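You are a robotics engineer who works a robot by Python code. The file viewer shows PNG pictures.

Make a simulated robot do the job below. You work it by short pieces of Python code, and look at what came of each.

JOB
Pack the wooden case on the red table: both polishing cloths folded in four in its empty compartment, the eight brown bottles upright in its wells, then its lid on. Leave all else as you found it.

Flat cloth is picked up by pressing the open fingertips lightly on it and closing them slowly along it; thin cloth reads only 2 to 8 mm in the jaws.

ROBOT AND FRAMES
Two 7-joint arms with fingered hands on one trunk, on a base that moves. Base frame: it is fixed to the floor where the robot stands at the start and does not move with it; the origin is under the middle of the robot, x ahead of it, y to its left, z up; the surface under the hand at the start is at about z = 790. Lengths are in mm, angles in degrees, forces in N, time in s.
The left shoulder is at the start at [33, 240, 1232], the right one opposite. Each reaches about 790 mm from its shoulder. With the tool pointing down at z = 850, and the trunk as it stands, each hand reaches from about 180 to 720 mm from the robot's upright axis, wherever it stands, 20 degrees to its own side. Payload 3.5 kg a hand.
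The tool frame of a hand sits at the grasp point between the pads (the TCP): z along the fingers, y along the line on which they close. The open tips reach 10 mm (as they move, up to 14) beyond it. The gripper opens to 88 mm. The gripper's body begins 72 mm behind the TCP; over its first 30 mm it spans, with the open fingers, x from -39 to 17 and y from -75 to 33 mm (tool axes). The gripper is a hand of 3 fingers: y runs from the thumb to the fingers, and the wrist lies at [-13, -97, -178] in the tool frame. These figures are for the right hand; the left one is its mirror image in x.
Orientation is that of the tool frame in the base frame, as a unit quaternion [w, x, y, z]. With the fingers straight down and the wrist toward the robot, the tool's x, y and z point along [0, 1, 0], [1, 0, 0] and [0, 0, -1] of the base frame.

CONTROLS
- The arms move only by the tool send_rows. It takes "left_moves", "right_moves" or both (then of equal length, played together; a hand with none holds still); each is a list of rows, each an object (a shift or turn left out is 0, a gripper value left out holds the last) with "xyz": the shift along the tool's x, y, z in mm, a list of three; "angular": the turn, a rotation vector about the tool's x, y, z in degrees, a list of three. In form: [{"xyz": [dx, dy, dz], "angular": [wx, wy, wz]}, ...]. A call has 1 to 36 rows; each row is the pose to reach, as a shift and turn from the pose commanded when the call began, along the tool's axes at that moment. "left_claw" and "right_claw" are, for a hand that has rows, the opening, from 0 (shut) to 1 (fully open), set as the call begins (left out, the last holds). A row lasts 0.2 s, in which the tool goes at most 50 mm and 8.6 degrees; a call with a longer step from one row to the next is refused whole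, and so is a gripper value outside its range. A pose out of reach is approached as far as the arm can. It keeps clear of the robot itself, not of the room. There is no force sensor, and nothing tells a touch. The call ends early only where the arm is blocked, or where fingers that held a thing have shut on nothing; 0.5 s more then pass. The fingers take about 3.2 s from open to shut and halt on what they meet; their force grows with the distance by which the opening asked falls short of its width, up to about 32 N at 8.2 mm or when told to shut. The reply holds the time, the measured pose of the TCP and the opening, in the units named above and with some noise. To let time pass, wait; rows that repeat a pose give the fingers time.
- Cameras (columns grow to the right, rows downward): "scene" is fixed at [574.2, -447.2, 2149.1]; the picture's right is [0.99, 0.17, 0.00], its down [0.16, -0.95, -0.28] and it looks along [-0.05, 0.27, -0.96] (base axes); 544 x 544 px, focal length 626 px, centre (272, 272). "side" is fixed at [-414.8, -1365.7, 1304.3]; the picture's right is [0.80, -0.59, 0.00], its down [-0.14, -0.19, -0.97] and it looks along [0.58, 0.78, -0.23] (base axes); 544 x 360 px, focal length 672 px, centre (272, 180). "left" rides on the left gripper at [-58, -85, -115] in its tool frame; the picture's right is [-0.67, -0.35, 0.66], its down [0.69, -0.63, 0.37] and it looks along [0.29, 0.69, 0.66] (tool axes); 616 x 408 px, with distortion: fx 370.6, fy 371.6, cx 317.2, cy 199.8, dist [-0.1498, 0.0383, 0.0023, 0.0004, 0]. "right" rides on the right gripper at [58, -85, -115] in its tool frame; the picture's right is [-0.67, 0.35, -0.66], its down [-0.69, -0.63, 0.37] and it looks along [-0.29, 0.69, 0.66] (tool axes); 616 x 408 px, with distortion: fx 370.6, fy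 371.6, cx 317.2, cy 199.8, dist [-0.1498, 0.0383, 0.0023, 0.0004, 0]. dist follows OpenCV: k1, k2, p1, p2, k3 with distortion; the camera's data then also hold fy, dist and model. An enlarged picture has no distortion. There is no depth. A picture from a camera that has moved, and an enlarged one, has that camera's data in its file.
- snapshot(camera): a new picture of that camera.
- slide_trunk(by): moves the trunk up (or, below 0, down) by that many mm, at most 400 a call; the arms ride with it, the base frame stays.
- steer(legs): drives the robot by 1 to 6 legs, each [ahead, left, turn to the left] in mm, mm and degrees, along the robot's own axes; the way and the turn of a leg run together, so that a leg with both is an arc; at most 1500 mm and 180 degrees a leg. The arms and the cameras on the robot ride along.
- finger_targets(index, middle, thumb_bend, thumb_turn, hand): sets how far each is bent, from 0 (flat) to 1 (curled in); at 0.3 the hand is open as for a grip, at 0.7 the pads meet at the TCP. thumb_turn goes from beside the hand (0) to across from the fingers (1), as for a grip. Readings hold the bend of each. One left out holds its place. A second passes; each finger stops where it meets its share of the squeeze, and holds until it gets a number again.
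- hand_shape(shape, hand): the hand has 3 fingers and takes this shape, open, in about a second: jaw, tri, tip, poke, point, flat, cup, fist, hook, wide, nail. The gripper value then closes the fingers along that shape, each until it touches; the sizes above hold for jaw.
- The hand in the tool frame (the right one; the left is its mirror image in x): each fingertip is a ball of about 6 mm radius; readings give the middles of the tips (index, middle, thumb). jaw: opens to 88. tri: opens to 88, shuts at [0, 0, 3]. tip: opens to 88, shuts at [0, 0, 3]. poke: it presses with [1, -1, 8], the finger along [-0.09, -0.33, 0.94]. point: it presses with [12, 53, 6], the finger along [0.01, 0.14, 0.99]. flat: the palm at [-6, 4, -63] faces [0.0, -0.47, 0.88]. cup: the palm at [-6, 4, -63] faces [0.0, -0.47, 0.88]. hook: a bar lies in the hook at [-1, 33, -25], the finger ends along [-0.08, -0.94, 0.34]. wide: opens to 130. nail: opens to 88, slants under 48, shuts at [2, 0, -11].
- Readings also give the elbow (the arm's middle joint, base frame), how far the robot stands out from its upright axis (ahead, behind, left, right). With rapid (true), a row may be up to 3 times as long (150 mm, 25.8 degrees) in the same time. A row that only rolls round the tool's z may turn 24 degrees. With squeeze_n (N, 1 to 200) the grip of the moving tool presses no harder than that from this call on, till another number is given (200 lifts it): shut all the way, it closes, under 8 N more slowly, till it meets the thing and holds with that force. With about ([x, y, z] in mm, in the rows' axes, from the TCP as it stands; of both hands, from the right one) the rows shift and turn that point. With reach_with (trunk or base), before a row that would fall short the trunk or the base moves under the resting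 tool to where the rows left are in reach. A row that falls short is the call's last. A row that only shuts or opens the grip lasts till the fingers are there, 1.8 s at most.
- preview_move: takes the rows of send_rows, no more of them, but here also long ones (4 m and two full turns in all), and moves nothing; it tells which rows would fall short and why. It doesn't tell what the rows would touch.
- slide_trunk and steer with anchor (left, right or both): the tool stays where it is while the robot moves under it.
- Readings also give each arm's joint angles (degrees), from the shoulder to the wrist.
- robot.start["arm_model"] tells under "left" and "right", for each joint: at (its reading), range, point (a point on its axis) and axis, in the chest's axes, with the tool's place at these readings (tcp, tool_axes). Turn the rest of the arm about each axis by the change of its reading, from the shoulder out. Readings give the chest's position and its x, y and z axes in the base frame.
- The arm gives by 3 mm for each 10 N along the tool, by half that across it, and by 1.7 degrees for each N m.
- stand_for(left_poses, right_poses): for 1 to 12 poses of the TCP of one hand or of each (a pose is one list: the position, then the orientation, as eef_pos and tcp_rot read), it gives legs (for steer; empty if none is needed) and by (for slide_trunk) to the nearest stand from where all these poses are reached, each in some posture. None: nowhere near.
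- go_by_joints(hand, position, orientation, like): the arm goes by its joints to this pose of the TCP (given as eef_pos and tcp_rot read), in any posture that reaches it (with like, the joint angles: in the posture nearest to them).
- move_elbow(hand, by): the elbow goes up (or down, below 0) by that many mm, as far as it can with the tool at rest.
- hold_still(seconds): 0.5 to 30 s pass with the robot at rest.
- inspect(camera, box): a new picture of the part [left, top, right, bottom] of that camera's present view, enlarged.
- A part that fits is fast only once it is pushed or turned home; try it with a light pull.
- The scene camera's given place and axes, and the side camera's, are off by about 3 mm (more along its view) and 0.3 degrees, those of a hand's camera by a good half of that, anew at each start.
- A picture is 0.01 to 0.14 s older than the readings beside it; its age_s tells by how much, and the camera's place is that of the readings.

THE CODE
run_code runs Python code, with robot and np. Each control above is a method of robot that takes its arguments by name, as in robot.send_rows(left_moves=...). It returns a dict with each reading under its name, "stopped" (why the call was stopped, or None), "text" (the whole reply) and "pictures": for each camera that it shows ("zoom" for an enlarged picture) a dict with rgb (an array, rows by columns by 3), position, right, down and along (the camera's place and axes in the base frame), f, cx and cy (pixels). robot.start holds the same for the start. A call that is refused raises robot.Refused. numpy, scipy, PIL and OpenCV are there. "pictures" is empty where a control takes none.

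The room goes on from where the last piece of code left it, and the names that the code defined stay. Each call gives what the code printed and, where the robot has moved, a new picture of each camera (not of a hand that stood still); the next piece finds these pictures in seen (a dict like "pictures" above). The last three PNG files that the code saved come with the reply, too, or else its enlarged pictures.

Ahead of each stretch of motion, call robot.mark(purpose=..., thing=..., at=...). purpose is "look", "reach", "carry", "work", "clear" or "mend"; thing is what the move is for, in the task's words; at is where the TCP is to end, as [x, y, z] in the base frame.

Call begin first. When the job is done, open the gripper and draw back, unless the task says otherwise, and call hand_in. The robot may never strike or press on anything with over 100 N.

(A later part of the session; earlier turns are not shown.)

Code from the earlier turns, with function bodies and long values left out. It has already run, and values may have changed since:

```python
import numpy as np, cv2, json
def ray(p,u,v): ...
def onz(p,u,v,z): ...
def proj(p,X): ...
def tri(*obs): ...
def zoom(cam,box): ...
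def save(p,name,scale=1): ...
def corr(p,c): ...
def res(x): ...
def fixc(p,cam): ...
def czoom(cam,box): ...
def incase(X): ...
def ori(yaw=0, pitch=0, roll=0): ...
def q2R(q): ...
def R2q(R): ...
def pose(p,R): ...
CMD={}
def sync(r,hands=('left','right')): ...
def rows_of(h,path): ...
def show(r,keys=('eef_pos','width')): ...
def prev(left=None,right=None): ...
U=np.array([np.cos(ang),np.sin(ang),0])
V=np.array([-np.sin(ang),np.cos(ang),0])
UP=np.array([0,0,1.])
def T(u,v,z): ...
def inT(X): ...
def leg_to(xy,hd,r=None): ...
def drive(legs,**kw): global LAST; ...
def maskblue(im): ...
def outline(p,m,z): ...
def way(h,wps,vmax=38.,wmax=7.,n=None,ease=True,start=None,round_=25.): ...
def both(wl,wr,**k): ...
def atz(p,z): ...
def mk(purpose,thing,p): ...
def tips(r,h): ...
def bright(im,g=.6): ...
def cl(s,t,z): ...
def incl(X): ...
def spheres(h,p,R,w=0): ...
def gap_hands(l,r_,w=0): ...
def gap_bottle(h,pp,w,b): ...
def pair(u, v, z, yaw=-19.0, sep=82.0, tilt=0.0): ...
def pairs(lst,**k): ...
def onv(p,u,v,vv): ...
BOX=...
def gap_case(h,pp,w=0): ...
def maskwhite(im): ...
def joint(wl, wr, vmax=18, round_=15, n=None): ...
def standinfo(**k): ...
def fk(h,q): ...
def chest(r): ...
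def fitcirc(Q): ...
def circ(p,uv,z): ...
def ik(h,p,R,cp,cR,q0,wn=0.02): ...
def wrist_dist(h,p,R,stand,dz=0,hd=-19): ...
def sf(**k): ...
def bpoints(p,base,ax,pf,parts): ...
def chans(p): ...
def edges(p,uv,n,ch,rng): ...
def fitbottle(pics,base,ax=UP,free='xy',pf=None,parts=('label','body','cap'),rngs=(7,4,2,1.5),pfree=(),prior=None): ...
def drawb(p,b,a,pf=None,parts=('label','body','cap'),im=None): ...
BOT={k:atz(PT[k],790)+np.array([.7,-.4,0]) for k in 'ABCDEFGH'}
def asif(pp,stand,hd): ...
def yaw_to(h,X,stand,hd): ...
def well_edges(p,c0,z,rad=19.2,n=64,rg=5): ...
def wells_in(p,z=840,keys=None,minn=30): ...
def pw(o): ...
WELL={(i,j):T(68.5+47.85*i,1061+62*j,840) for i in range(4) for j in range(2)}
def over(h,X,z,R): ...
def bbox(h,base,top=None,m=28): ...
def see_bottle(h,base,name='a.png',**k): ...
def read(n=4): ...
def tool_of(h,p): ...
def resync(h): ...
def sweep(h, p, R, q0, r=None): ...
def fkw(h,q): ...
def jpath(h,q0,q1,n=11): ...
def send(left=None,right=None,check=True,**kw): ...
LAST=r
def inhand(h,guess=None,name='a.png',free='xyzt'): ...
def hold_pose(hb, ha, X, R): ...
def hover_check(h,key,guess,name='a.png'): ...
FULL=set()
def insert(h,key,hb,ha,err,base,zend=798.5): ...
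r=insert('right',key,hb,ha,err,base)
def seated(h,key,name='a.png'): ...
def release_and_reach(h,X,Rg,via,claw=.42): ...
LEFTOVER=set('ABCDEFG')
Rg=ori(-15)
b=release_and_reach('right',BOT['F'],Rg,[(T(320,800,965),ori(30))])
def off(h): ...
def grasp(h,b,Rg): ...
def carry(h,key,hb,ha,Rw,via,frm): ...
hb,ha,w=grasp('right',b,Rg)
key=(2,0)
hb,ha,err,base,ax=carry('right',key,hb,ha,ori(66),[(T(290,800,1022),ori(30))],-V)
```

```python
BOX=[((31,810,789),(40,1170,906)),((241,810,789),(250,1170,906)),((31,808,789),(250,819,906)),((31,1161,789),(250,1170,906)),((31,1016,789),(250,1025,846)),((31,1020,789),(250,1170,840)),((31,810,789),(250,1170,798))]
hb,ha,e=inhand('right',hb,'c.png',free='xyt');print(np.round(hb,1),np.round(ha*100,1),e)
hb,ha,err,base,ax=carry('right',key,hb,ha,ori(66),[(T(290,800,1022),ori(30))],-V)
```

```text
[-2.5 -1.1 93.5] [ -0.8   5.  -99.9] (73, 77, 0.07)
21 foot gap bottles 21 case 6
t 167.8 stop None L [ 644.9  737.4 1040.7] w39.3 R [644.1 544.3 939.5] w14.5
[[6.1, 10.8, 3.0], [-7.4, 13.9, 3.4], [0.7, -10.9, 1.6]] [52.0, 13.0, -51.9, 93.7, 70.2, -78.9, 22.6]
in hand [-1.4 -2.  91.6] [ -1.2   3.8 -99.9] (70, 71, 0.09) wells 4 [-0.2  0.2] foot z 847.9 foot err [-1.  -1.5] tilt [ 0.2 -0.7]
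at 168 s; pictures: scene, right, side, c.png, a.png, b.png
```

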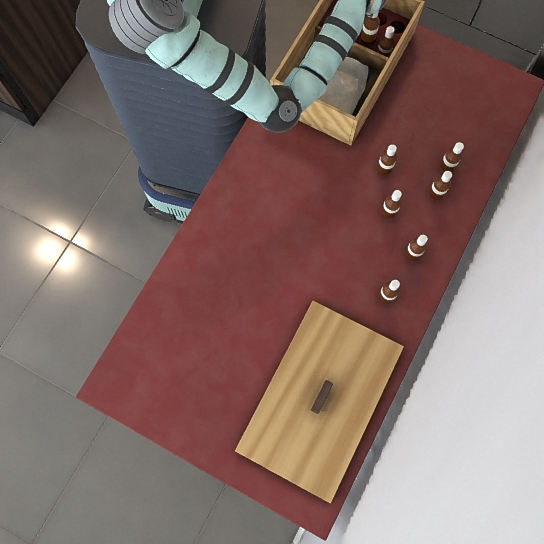

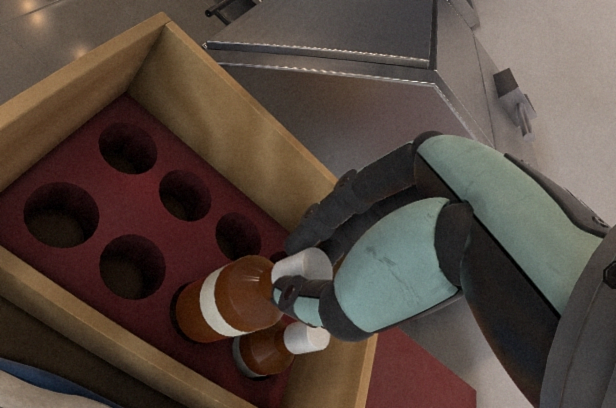

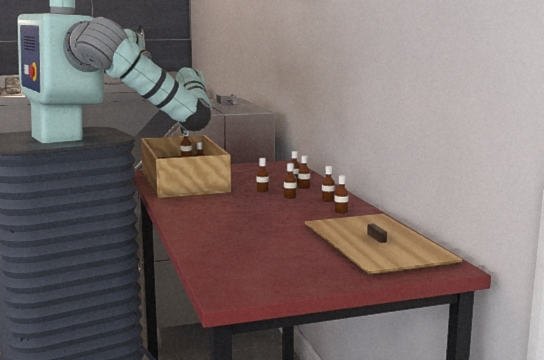

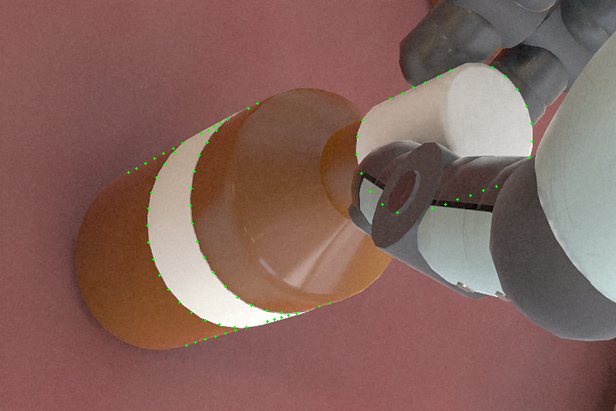

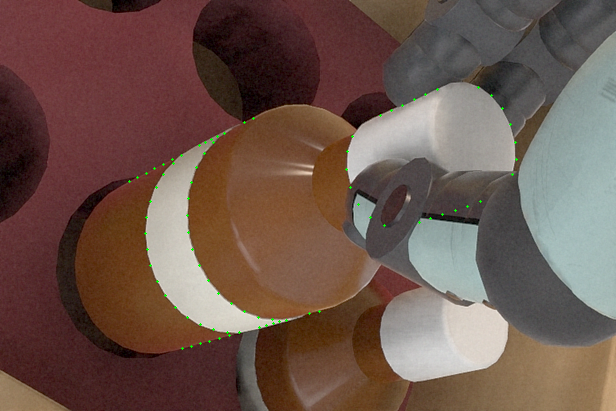

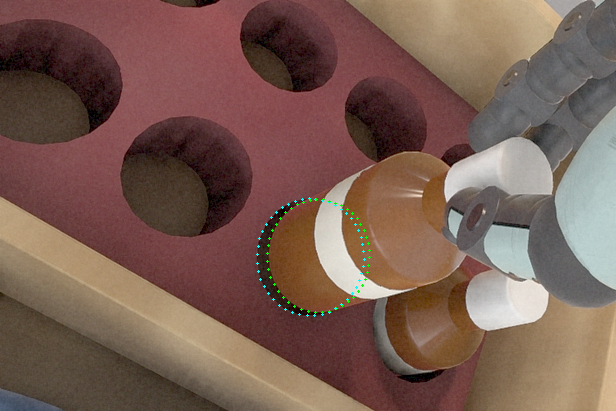

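```python
_inhand=inhand
def inhand(h,guess=None,name='a.png',free='xyt'):
    g=np.array(guess if guess is not None else off(h)+[0,0,93.6])
    raw=robot.snapshot(camera=h)['pictures'][h];tp,tR=tool_of(h,raw);b0=tp+tR.apply(g)
    rawz=zoom(h,bbox(h,b0,m=48));tp,tR=tool_of(h,rawz);p=fixc(rawz,h);b0=tp+tR.apply(g)
    b,a,q,e=fitbottle([p],b0,UP,free=free,rngs=(5,3,2,1.5,1));save(drawb(p,b,a),name)
    return tR.inv().apply(b-tp),tR.inv().apply(a),e
hb,ha,err,base,ax=hover_check('right',key,np.array([-2,-1.5,93.6]))
assert np.linalg.norm(err)<3
r=insert('right',key,hb,ha,err,base,zend=798);print(r['right_fingertips'],CMD['right'][0])
sb=seated('right',key)
```

```text
in hand [-1.5 -2.1 93.6] [ -2.1   5.8 -99.8] (67, 73, 0.1) wells 4 [-0.2  0.2] foot z 846.0 foot err [-0.9 -1.5] tilt [1.1 0.1]
t 169.7 stop None L [ 644.9  737.4 1040.7] w39.3 R [643.6 545.5 891.9] w14.5
[[6.1, 10.8, 3.0], [-8.3, 12.9, 2.3], [1.5, -11.2, 2.1]] [643.8 546.1 891.4]
seated [-0.1  0.1  0.2] (19, 19, 0.07)
at 170 s; pictures: scene, right, side, b.png, a.png
```

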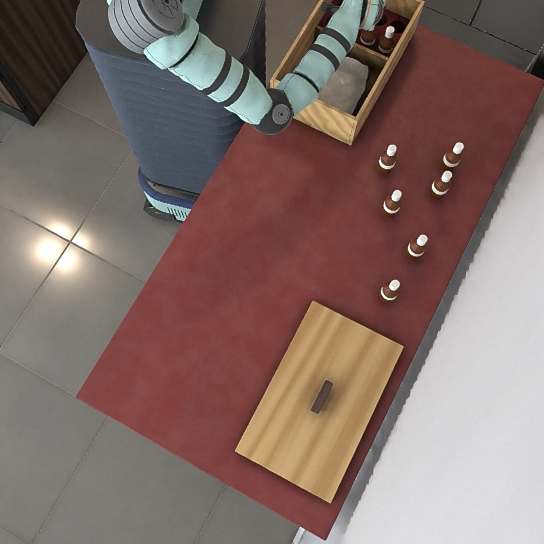

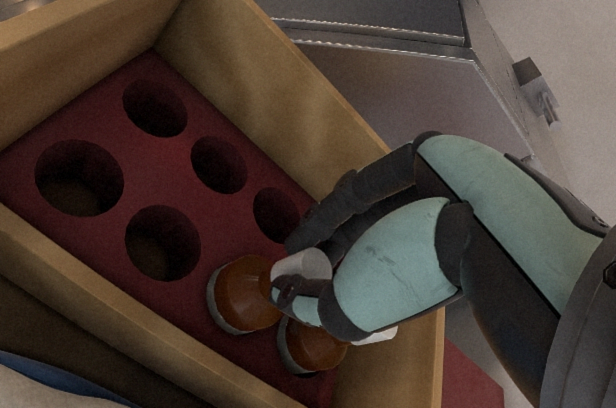

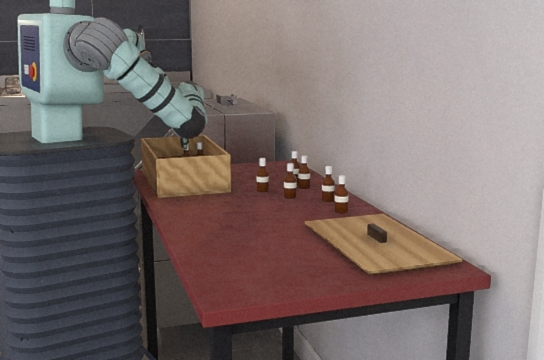

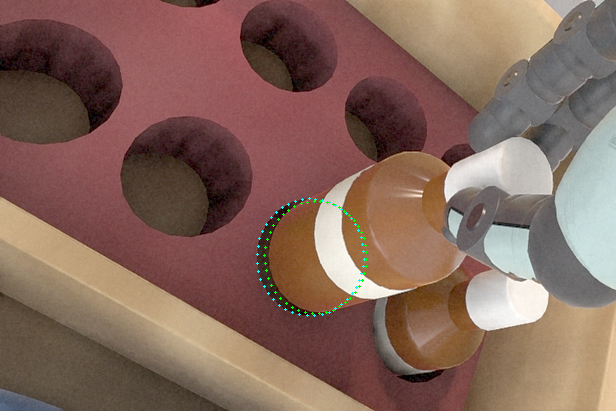

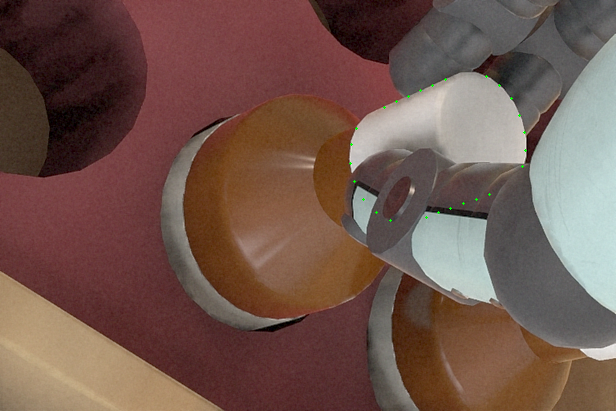

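```python
def off(h): return np.array([-2.2 if h=='right' else 2.2,2.0,0])
def grasp(h,b,Rg):
    g=over(h,b,883.5,Rg)
    send(**{h:[(atz(g,z),Rg) for z in (899,890,885,883.5)]})
    r=send(**{h:[(g,Rg)]},**{h+'_claw':.1},squeeze_n=12,check=False);print(r[h+'_fingertips'])
    hb,ha,e=inhand(h,off(h)+[0,0,92.8],'c.png',free='xyt');print('gripped',np.round(hb,1),np.round(ha*100,1),e,'cap',np.round(hb+90*ha,1))
    return hb,ha,r[h+'_width']
FULL.add((2,0))
Rg=ori(-22)
b=release_and_reach('right',BOT['G'],Rg,[(T(330,800,965),ori(28))])
assert np.linalg.norm(b-BOT['G'])<4
LEFTOVER.discard('G')
hb,ha,w=grasp('right',b,Rg)
assert 8<w<18 and abs(ha[0])<.09 and abs(ha[1])<.09
key=(1,0)
hb,ha,err,base,ax=carry('right',key,hb,ha,ori(64),[(T(300,790,1022),ori(28))],-V)
```

```text
t 172.2 stop None L [ 644.9  737.4 1040.6] w39.3 R [643.7 545.3 915.9] w37.0
19 gap case 41 gap bottles 12
t 176.6 stop None L [ 644.7  736.3 1041. ] w39.3 R [774.1 -73.6 906.1] w37.0
[39.1, 51.2, -21.0, 60.3, 61.9, -64.6, 38.0] [ 103.  463. 1102.] [-0.3 -1.9  0.1]
bottle [-0.6 -0.1  0. ] (80, 83, 0.13)
t 178.5 stop None L [ 644.8  736.3 1041. ] w39.3 R [773.4 -71.8 883.4] w37.0
t 179.8 stop None L [ 644.8  736.3 1041. ] w39.3 R [773.5 -72.  883.6] w16.5
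[[4.6, 12.1, 2.8], [-8.6, 13.3, 3.5], [-0.3, -12.6, 0.9]]
gripped [-1.5  0.6 92.8] [  -0.9    1.1 -100. ] (75, 75, 0.07) cap [-2.4  1.5  2.8]
23 foot gap bottles 21 case 6
t 185.5 stop None L [ 644.8  737.4 1040.7] w39.3 R [600.2 561.6 939.1] w11.9
[[5.6, 8.2, 1.8], [-9.0, 11.3, 3.0], [-0.4, -11.6, 2.7]] [54.0, 13.0, -59.1, 100.4, 66.6, -82.2, 37.7]
in hand [-0.3  0.8 92.8] [  -2.2   -0.8 -100. ] (71, 72, 0.09) wells 3 [-0.5  0.2] foot z 846.5 foot err [-0.6  0. ] tilt [ 0.4 -1.3]
at 186 s; pictures: scene, right, side, c.png, a.png, b.png
```

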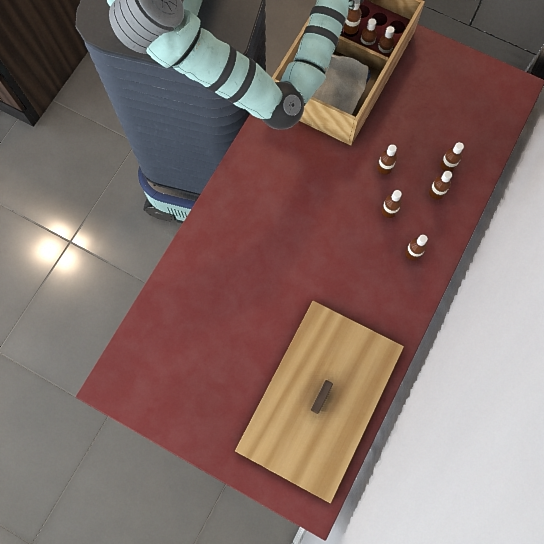

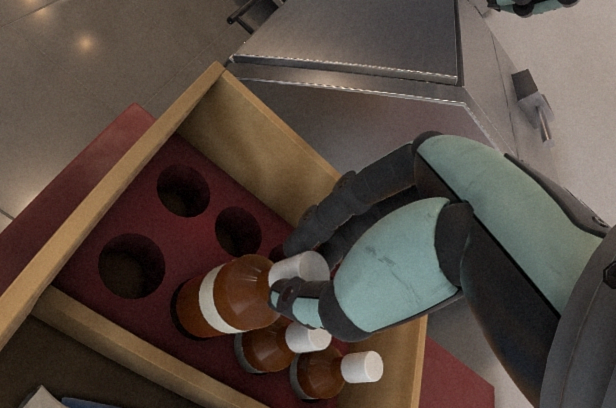

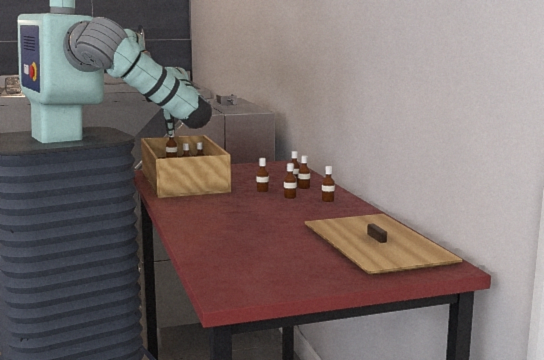

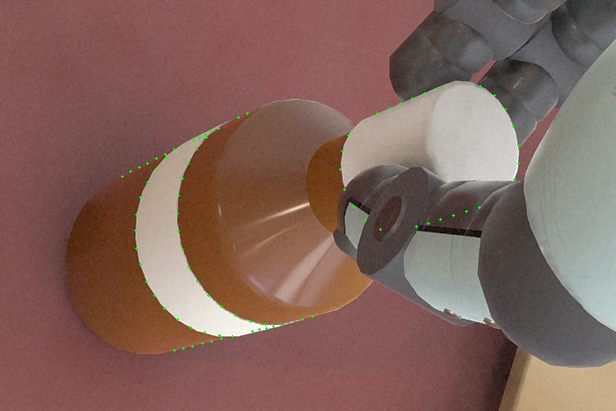

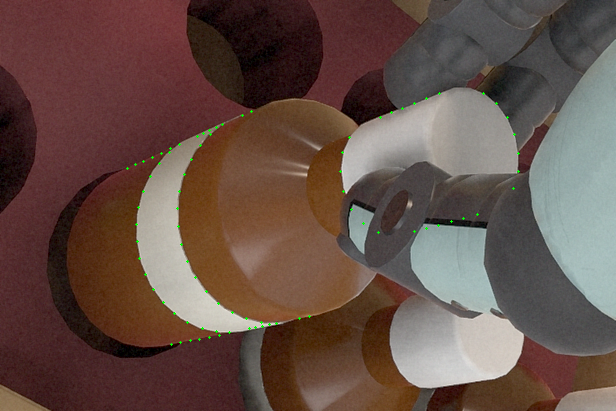

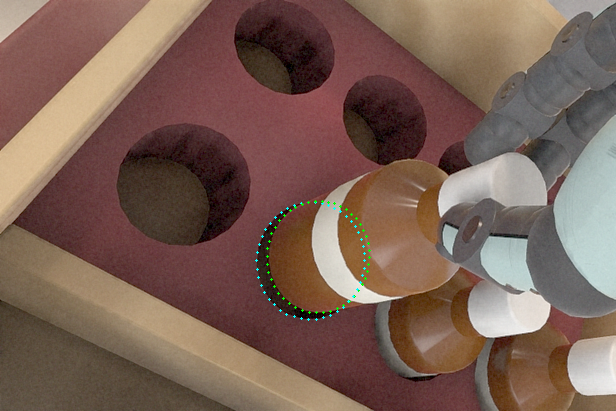

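```python
r=insert('right',key,hb,ha,err,base,zend=798.5);print(r['right_fingertips'],CMD['right'][0])
sb=seated('right',key);assert abs(sb[2]-798.5)<3
FULL.add(key)
Rg=ori(-12)
b=release_and_reach('right',BOT['E'],Rg,[(T(300,860,965),ori(32))])
assert np.linalg.norm(b-BOT['E'])<4
LEFTOVER.discard('E')
hb,ha,w=grasp('right',b,Rg)
assert 8<w<18 and abs(ha[0])<.09 and abs(ha[1])<.09
key=(0,0)
hb,ha,err,base,ax=carry('right',key,hb,ha,ori(66),[(T(290,840,1022),ori(32))],(U-V)*.7)
```

```text
t 187.4 stop None L [ 644.8  737.3 1040.8] w39.3 R [601.  564.1 891.7] w11.9
[[5.6, 8.2, 1.8], [-9.0, 11.3, 3.0], [-0.4, -11.6, 2.7]] [600.9 563.9 890.8]
seated [-0.   0.3  1.6] (20, 21, 0.09)
t 189.8 stop None L [ 644.8  737.4 1040.7] w39.3 R [600.8 563.8 915. ] w37.0
18 gap case 43 gap bottles 12
t 193.9 stop None L [ 644.7  736.6 1040.9] w39.3 R [822.   36.3 907. ] w37.0
[47.2, 45.5, -32.6, 61.9, 61.3, -64.2, 41.7] [ 130.  505. 1104.] [ 0.4 -0.8  1. ]
bottle [-0.9 -0.3  0. ] (77, 78, 0.14)
t 195.4 stop None L [ 644.9  736.6 1040.9] w39.3 R [820.8  36.3 883.6] w37.0
t 197.1 stop None L [ 644.8  736.6 1040.9] w39.3 R [820.7  36.4 883.7] w13.9
[[4.8, 11.3, 1.6], [-8.7, 12.1, 3.2], [0.6, -12.2, 1.7]]
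gripped [-1.7 -0.3 92.8] [  -0.3    2.  -100. ] (74, 75, 0.08) cap [-2.   1.5  2.8]
22 foot gap bottles 21 case 6
t 202.3 stop None L [ 644.8  737.4 1040.7] w39.3 R [555.9 577.7 939.2] w13.2
[[4.7, 10.4, 3.9], [-8.7, 12.1, 3.2], [0.4, -11.4, 2.2]] [53.2, 11.8, -63.2, 106.2, 64.0, -84.2, 44.0]
in hand [-2.8 -1.4 92.8] [  0.6   3.4 -99.9] (60, 62, 0.07) wells 0 [0. 0.] foot z 846.4 foot err [ 1.1 -1.6] tilt [0. 1.]
at 202 s; pictures: scene, right, side, c.png, a.png, b.png
```

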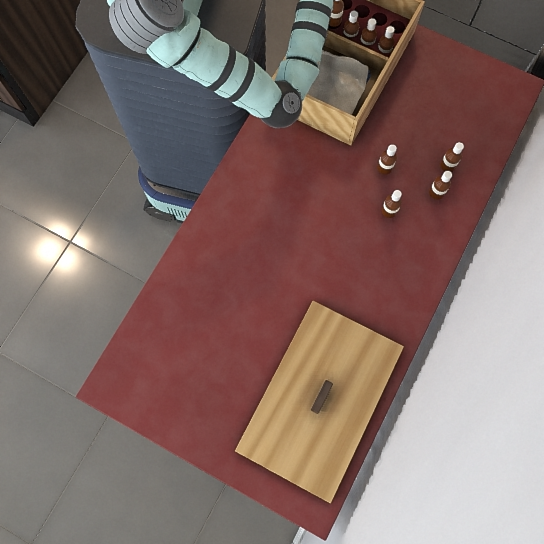

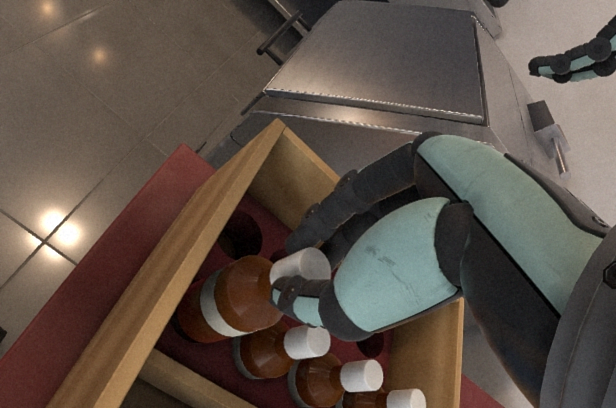

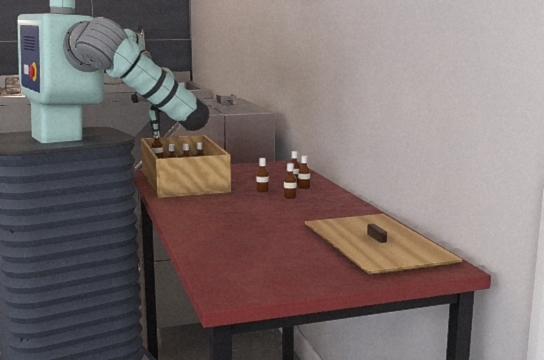

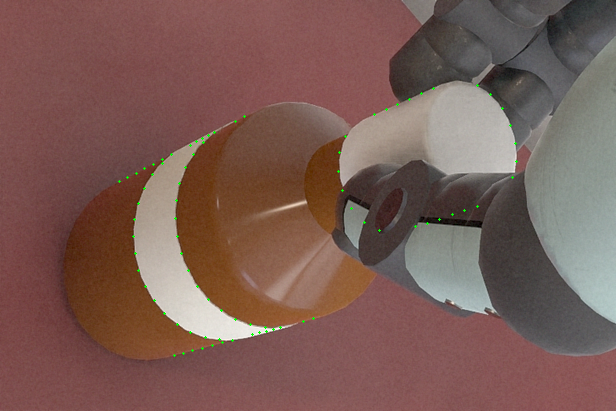

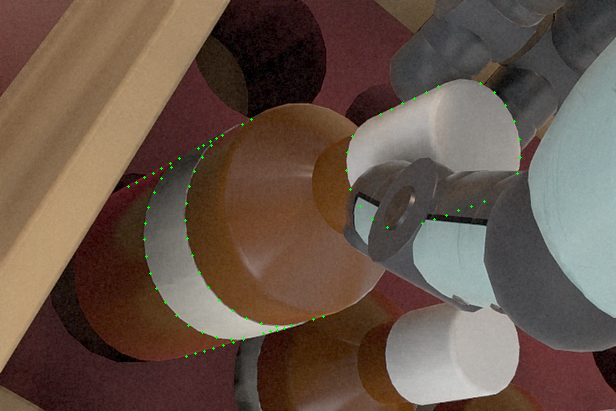

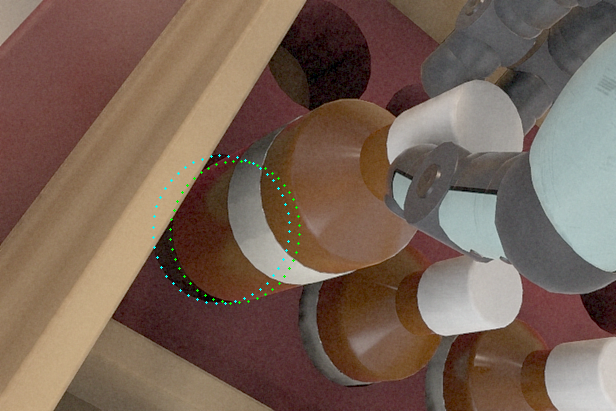

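```python
r=insert('right',key,hb,ha,err,base,zend=798.3);print(r['right_fingertips'],CMD['right'][0])
sb=seated('right',key);assert abs(sb[2]-798.5)<3
FULL.add(key)
print(LAST['left_joint angles'],inT(LAST['left_elbow']),inT(LAST['left_eef_pos']))
for stand,hd in (((-207,750),-33),((-203,730),-29)):
    print(stand,hd,{k:(round(wrist_dist('left',atz(BOT[k],884),ori(yaw_to('left',BOT[k],stand,hd)),stand,0,hd)),round(yaw_to('left',BOT[k],stand,hd))) for k in 'ABCD'},[round(wrist_dist('left',atz(WELL[k],890),ori(-100),stand,0,hd)) for k in [(0,1),(3,1)]])
    park=asif([(T(130,380,1000),ori(hd+20))],stand,hd)
    for k,w in zip('ADBC',[(3,1),(2,1),(1,1),(0,1)]):
        y=yaw_to('left',BOT[k],stand,hd)
        L_=[(T(280,1000,1000),ori(-60)),(atz(BOT[k],950),ori(y)),(atz(BOT[k],884),ori(y)),(atz(BOT[k],1015),ori(y)),(T(280,1000,1020),ori(-70)),(atz(WELL[w],1020),ori(-100)),(atz(WELL[w],892),ori(-100))]
        print(k,w,[l for l in prev(right=park*len(L_),left=asif(L_,stand,hd)).split('\n') if 'fingertips' not in l])
```

```text
t 204.2 stop None L [ 644.8  737.3 1040.8] w39.3 R [555.1 577.5 891.4] w13.2
[[4.7, 10.4, 3.9], [-8.7, 12.1, 3.2], [0.4, -11.4, 2.2]] [555.  577.3 890.7]
seated [ 0.1 -0.   0.7] (15, 15, 0.05)
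[22.2, 93.8, -23.3, 122.7, 110.7, -54.2, 4.8] [-251.2 1386.8 1255. ] [  98.4 1239.9 1040.8]
(-207, 750) -33 {'A': (436, -40), 'B': (533, -29), 'C': (555, -36), 'D': (521, -47)} [348, 441]
A (3, 1) ['every row is in reach']
D (2, 1) ['every row is in reach']
B (1, 1) ['every row is in reach']
C (0, 1) ['every row is in reach']
(-203, 730) -29 {'A': (442, -38), 'B': (542, -28), 'C': (562, -34), 'D': (524, -45)} [364, 457]
A (3, 1) ['every row is in reach']
D (2, 1) ['every row is in reach']
B (1, 1) ['every row is in reach']
C (0, 1) ['every row is in reach']
at 204 s; pictures: scene, right, side, a.png
```

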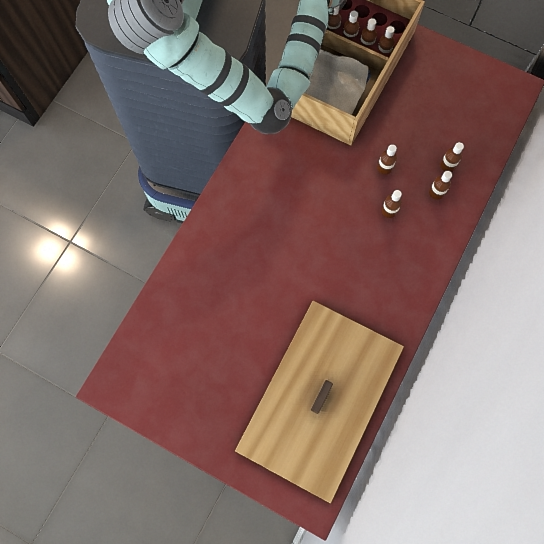

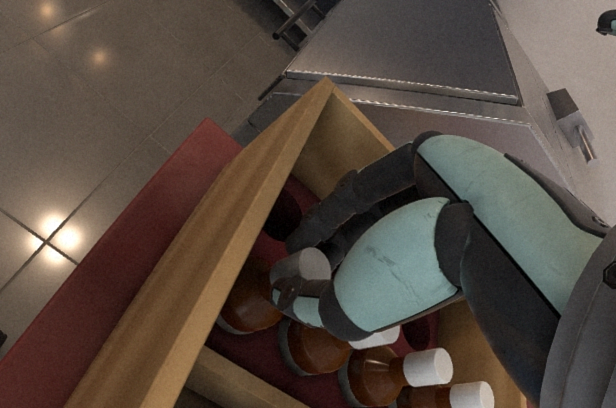

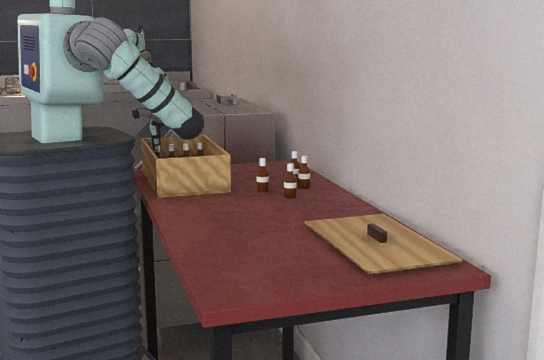

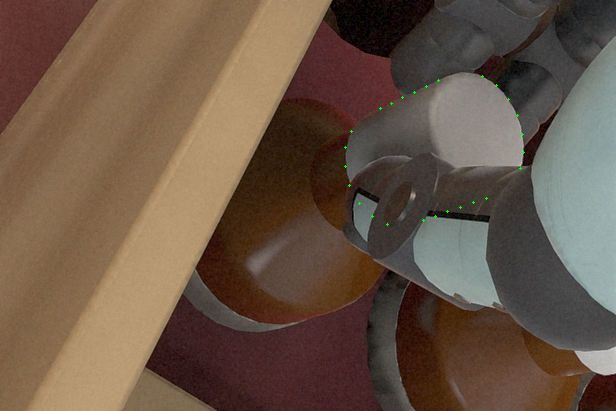

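```python
h='right';p0,Rc=CMD[h]
park=T(235,740,1000)
mk('clear','brown bottle',park)
send(right=[(p0+UP*d,Rc) for d in (-.5,0,2,9,24)],right_claw=.42,check=False)
r=send(right=way('right',[(atz(p0,960),Rc),(park,ori(20))],vmax=42,round_=28));print(r['right_joint angles'])
stand,hd=(-207,748),-33
mk('reach','brown bottles',atz(BOT['A'],884))
leg=leg_to(T(*stand,0),hd);print(leg)
r=drive([leg]);print(inT(r['left_eef_pos']),inT(r['right_eef_pos']),inT(r['left_elbow']),inT(r['right_elbow']),r['left_joint angles'])
```

```text
t 206.8 stop None L [ 644.8  737.4 1040.7] w39.3 R [555.1 576.9 915.3] w36.0
t 210.3 stop None L [ 644.8  736.7 1040.9] w39.3 R [ 611.3  220.8 1000.4] w36.0
[32.3, 65.8, -32.0, 131.7, 75.7, -84.2, 62.4]
[4.776174358224404, -99.04948610820047, -28.0]
t 212.6 stop None L [ 694.2  403.4 1041.1] w39.3 R [ 416.7  -32.8 1000.1] w36.0
[192.9, 366.6, -33.8] [-208.1  742.3    0. ]
[ 253.9  940.3 1041.1] [ 133.5  437.5 1000.1] [  17.8 1238.3 1255. ] [-175.2  223.1 1134. ] [22.2, 93.8, -23.3, 122.6, 110.9, -54.2, 4.6]
at 213 s; pictures: scene, right, left, side
```

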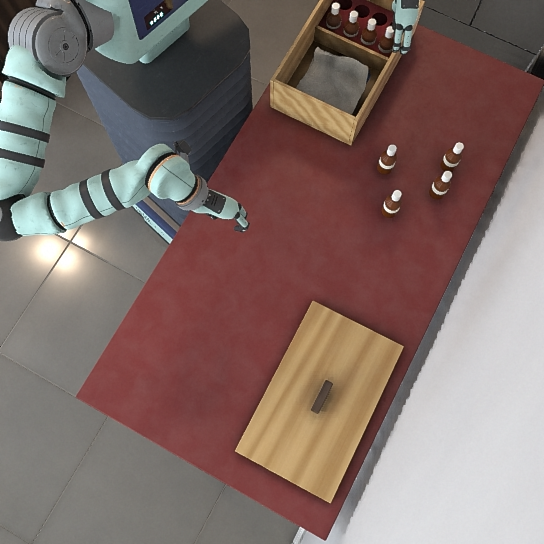

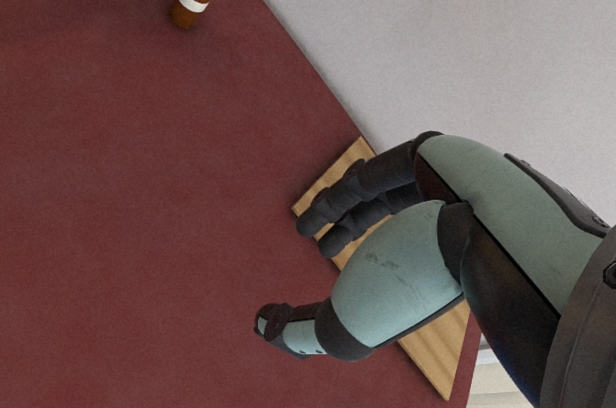

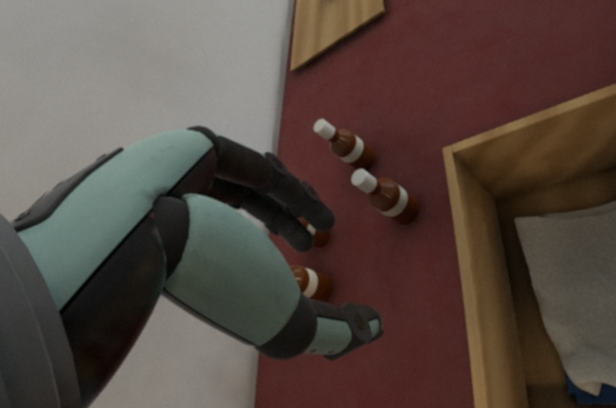

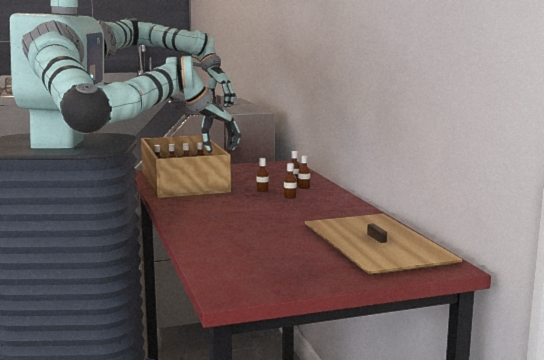

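```python
Rg=ori(-45);X=BOT['A']
pth=way('left',[(over('left',X,960,Rg),Rg),(over('left',X,906,Rg),Rg)],vmax=40,round_=28)
print(round(min(gap_case('left',a,39) for a in pth)),round(min(gap_bottle('left',a,39,atz(BOT[k],890)) for a in pth for k in LEFTOVER)))
mk('reach','brown bottle',over('left',X,883,Rg))
r=send(left=pth);print(r['left_joint angles'],inT(r['left_elbow']),np.array(r['left_eef_pos'])-CMD['left'][0],np.degrees((CMD['left'][1].inv()*q2R(r['left_tcp_rot'])).as_rotvec()))
b,a,e=see_bottle('left',X);print(b-X,e)
b2,a,e=see_bottle('left',X,free='xyz');print(b2-X,e)
print(tool_of('left',robot.snapshot(camera='left')['pictures']['left'])[0]-CMD['left'][0])
p1,R1=hold_pose(off('left')+[0,0,93],np.array([0,0,-1.]),atz(WELL[3,1],846),ori(-104))
print(prev(left=way('left',[(atz(CMD['left'][0],1012),Rg),(T(280,1000,1022),ori(-80)),(atz(p1,1020),R1),(p1,R1)])))
```

```text
60 13
t 214.6 stop None L [732.1 233.8 905.6] w39.3 R [ 416.7  -32.6 1000.2] w36.0
[42.9, 49.2, -48.5, 101.8, 56.8, -75.3, 67.6] [ 123.2 1097.9 1094. ] [ 0.5  0.3 -0.4] [ 0.2  0.1 -0.3]
[-0.9 -0.3  0. ] (77, 78, 0.14)
[-1.4 -0.2  1. ] (77, 77, 0.08)
[ 0.4 -0.6 -0.9]
every row is in reach
left fingertips at the last pose, as now bent (base frame): [[701.0, 569.0, 936.0], [715.0, 566.0, 936.0], [719.0, 619.0, 935.0]]
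at 215 s; pictures: scene, left, side, a.png
```

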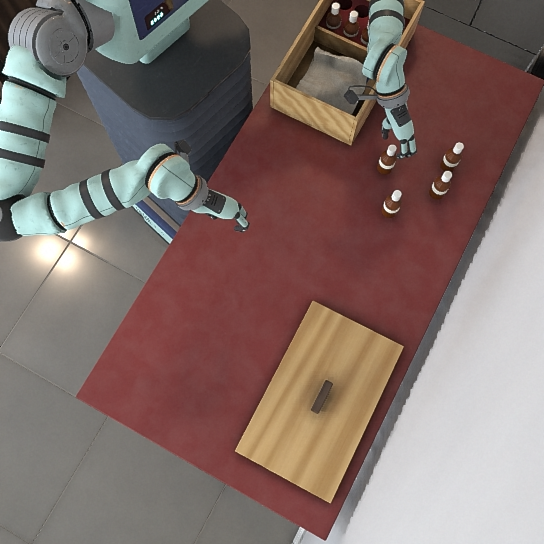

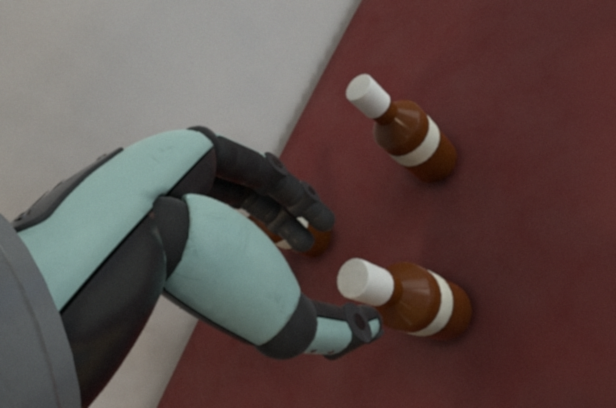

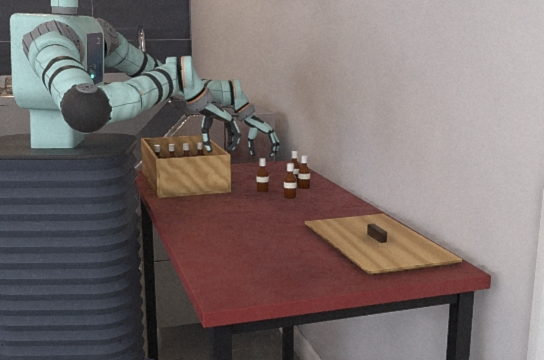

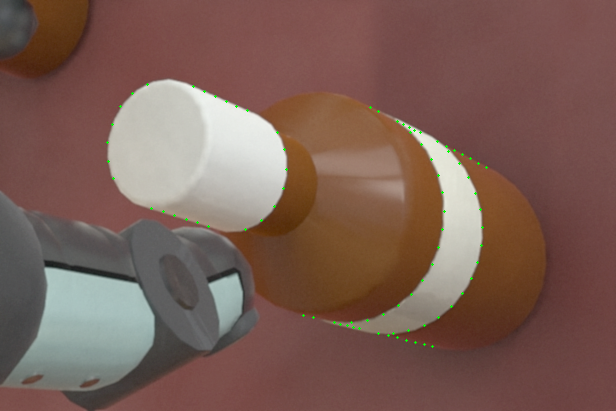

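```python
LEFTOVER.discard('A')
hb,ha,w=grasp('left',b,Rg)
assert 8<w<18 and abs(ha[0])<.09 and abs(ha[1])<.09
key=(3,1)
hb,ha,err,base,ax=carry('left',key,hb,ha,ori(-106),[(T(290,960,1022),ori(-78))],-V)
print(inT(LAST['left_elbow']))
```

```text
t 215.7 stop None L [730.9 233.8 883.4] w39.3 R [ 416.6  -32.5 1000.3] w36.0
t 217.2 stop None L [730.9 233.7 883.3] w14.5 R [ 416.7  -32.5 1000.2] w36.0
[[-5.0, 10.6, 3.2], [9.6, 12.9, 2.5], [0.4, -11.0, 2.4]]
gripped [ 2.1  0.6 92.8] [   2.1    2.3 -100. ] (71, 74, 0.08) cap [4.  2.7 2.8]
16 foot gap bottles 27 case 6
t 220.8 stop None L [711.3 594.6 937.3] w12.2 R [ 417.2  -31.5 1000.5] w36.0
[[-6.0, 10.3, 2.6], [9.6, 12.9, 2.5], [0.4, -11.0, 2.4]] [-18.3, 80.1, 6.6, 94.8, 143.0, -80.9, -63.2]
in hand [ 1.6 -1.1 92.8] [  2.9   4.  -99.9] (63, 69, 0.08) wells 1 [-0.8  0.5] foot z 844.2 foot err [1.1 1.5] tilt [ 0.3 -1. ]
[ -66.9 1263.  1186. ]
at 221 s; pictures: scene, left, side, c.png, a.png, b.png
```

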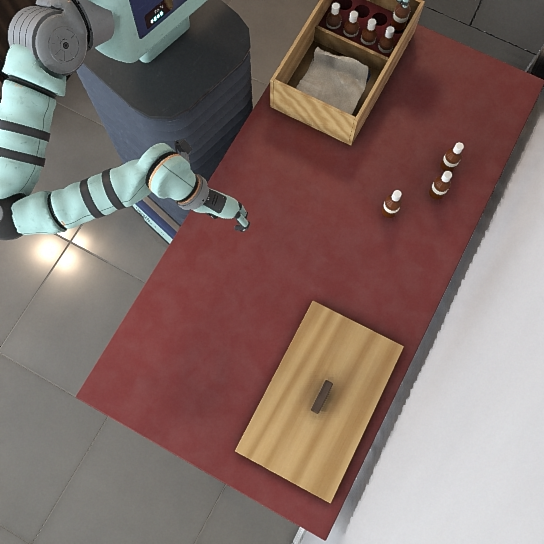

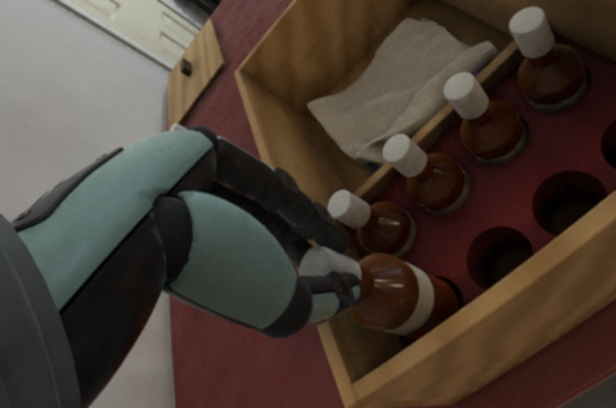

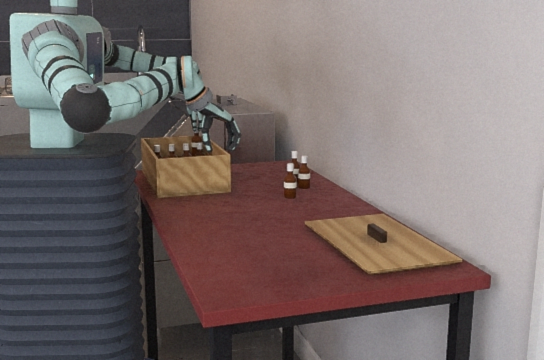

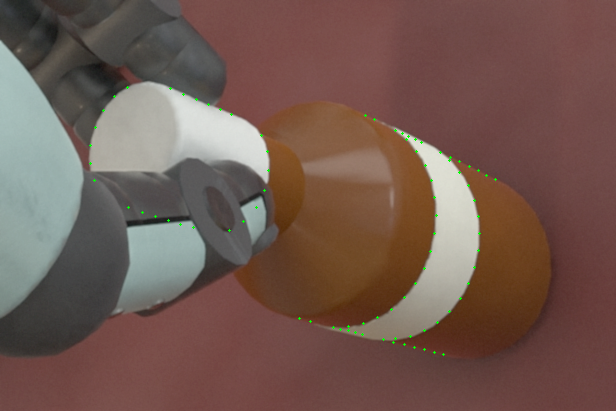

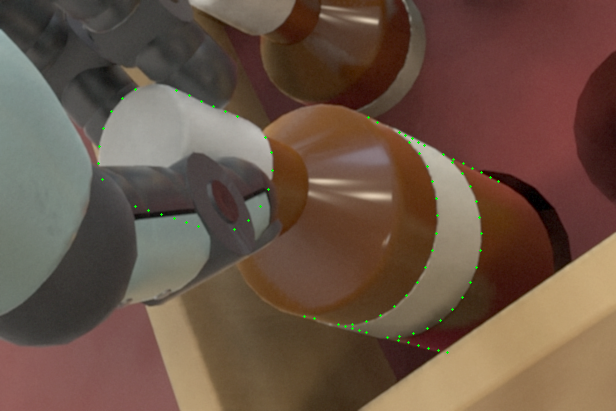

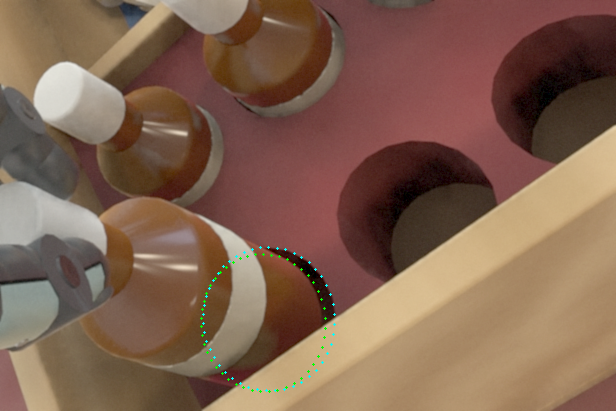

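```python
r=insert('left',key,hb,ha,err,base,zend=798.5);print(r['left_fingertips'],CMD['left'][0],r['left_joint angles'])
sb=seated('left',key)
save(bright(zoom('left',[280,0,540,190])['rgb'],.7),'b.png')
save(zoom('side',[170,105,240,165]),'c.png')
```

```text
t 222.7 stop None L [709.4 594.3 892.3] w12.5 R [ 417.2  -31.6 1000.5] w36.0
[[-6.0, 10.3, 2.6], [10.2, 11.9, 3.1], [0.4, -11.0, 2.4]] [709.7 593.7 892.9] [-14.4, 73.9, 1.4, 91.0, 138.3, -80.2, -67.0]
seated [-1.  -0.   1.3] (17, 19, 0.08)
at 223 s; pictures: scene, left, side, a.png, b.png, c.png
```

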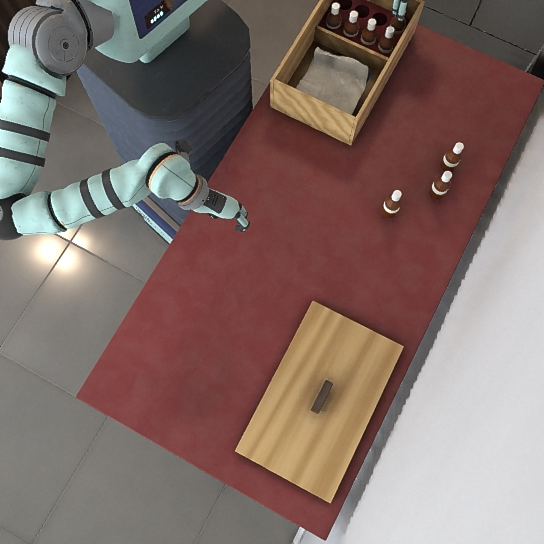

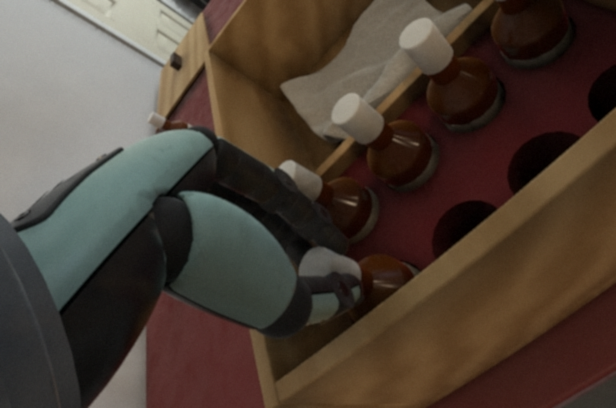

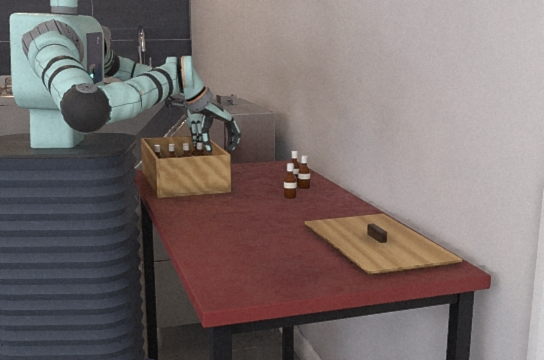

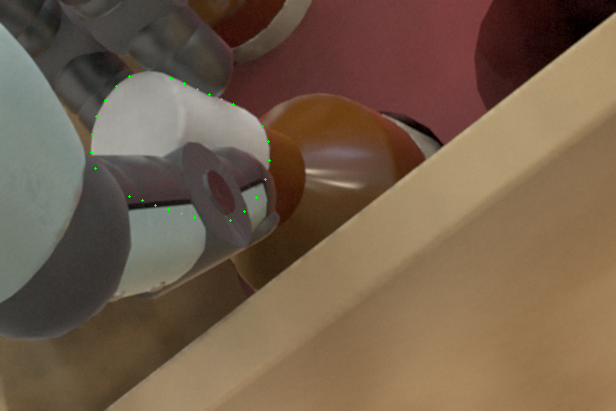

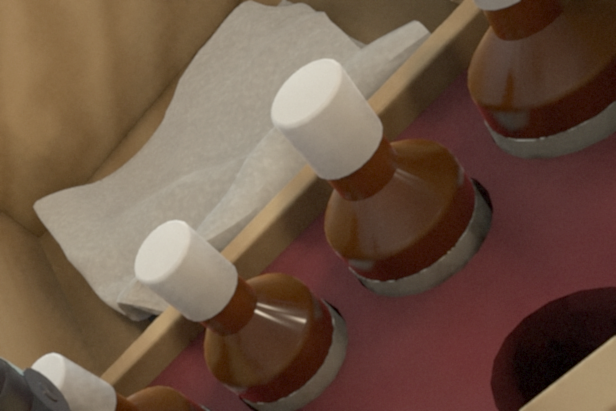

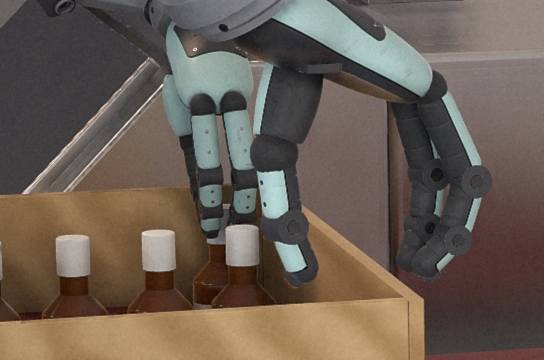

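```python
FULL.add(key)
Rg=ori(-50)
b=release_and_reach('left',BOT['D'],Rg,[(T(310,930,965),ori(-75))],claw=.36)
assert np.linalg.norm(b-BOT['D'])<4
LEFTOVER.discard('D')
hb,ha,w=grasp('left',b,Rg)
assert 8<w<18 and abs(ha[0])<.09 and abs(ha[1])<.09
key=(2,1)
hb,ha,err,base,ax=carry('left',key,hb,ha,ori(-90),[(T(290,930,1022),ori(-70))],(U-V)*.7)
print(inT(LAST['left_elbow']))
```

```text
t 225.2 stop None L [709.3 594.6 916.1] w32.7 R [ 417.   -31.8 1000.4] w36.0
15 gap case 24 gap bottles 12
t 229.2 stop None L [754.9 127.6 905.8] w32.0 R [ 416.4  -32.8 1000.2] w36.0
[53.4, 31.4, -47.4, 76.9, 57.0, -71.1, 52.8] [ 154.  995. 1087.] [ 0.8  0.7 -0.2]
bottle [-0.7 -0.1  0. ] (75, 78, 0.1)
t 230.3 stop None L [754.1 127.6 884.2] w32.0 R [ 416.4  -32.8 1000.2] w36.0
t 231.6 stop None L [754.1 127.7 884. ] w15.5 R [ 416.5  -32.8 1000.1] w36.0
[[-5.0, 11.1, 2.8], [9.5, 11.7, 2.6], [0.5, -12.0, 2.0]]
gripped [ 1.7 -0.2 92.8] [   0.4    2.3 -100. ] (73, 75, 0.07) cap [2.1 1.9 2.8]
19 foot gap bottles 21 case 6
t 236.4 stop None L [667.1 607.9 937.9] w12.5 R [ 417.1  -31.6 1000.3] w36.0
[[-5.0, 11.1, 2.8], [9.5, 11.7, 2.6], [0.5, -12.0, 2.0]] [-32.5, 64.8, 26.0, 108.6, 127.8, -80.8, -43.5]
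in hand [-0.3  1.8 92.8] [   2.8   -0.3 -100. ] (67, 70, 0.12) wells 2 [-0.9  2.6] foot z 844.6 foot err [-1.  -4.7] tilt [1.5 1.5]
[-145.3 1257.2 1142. ]
at 236 s; pictures: scene, left, side, c.png, a.png, b.png
```

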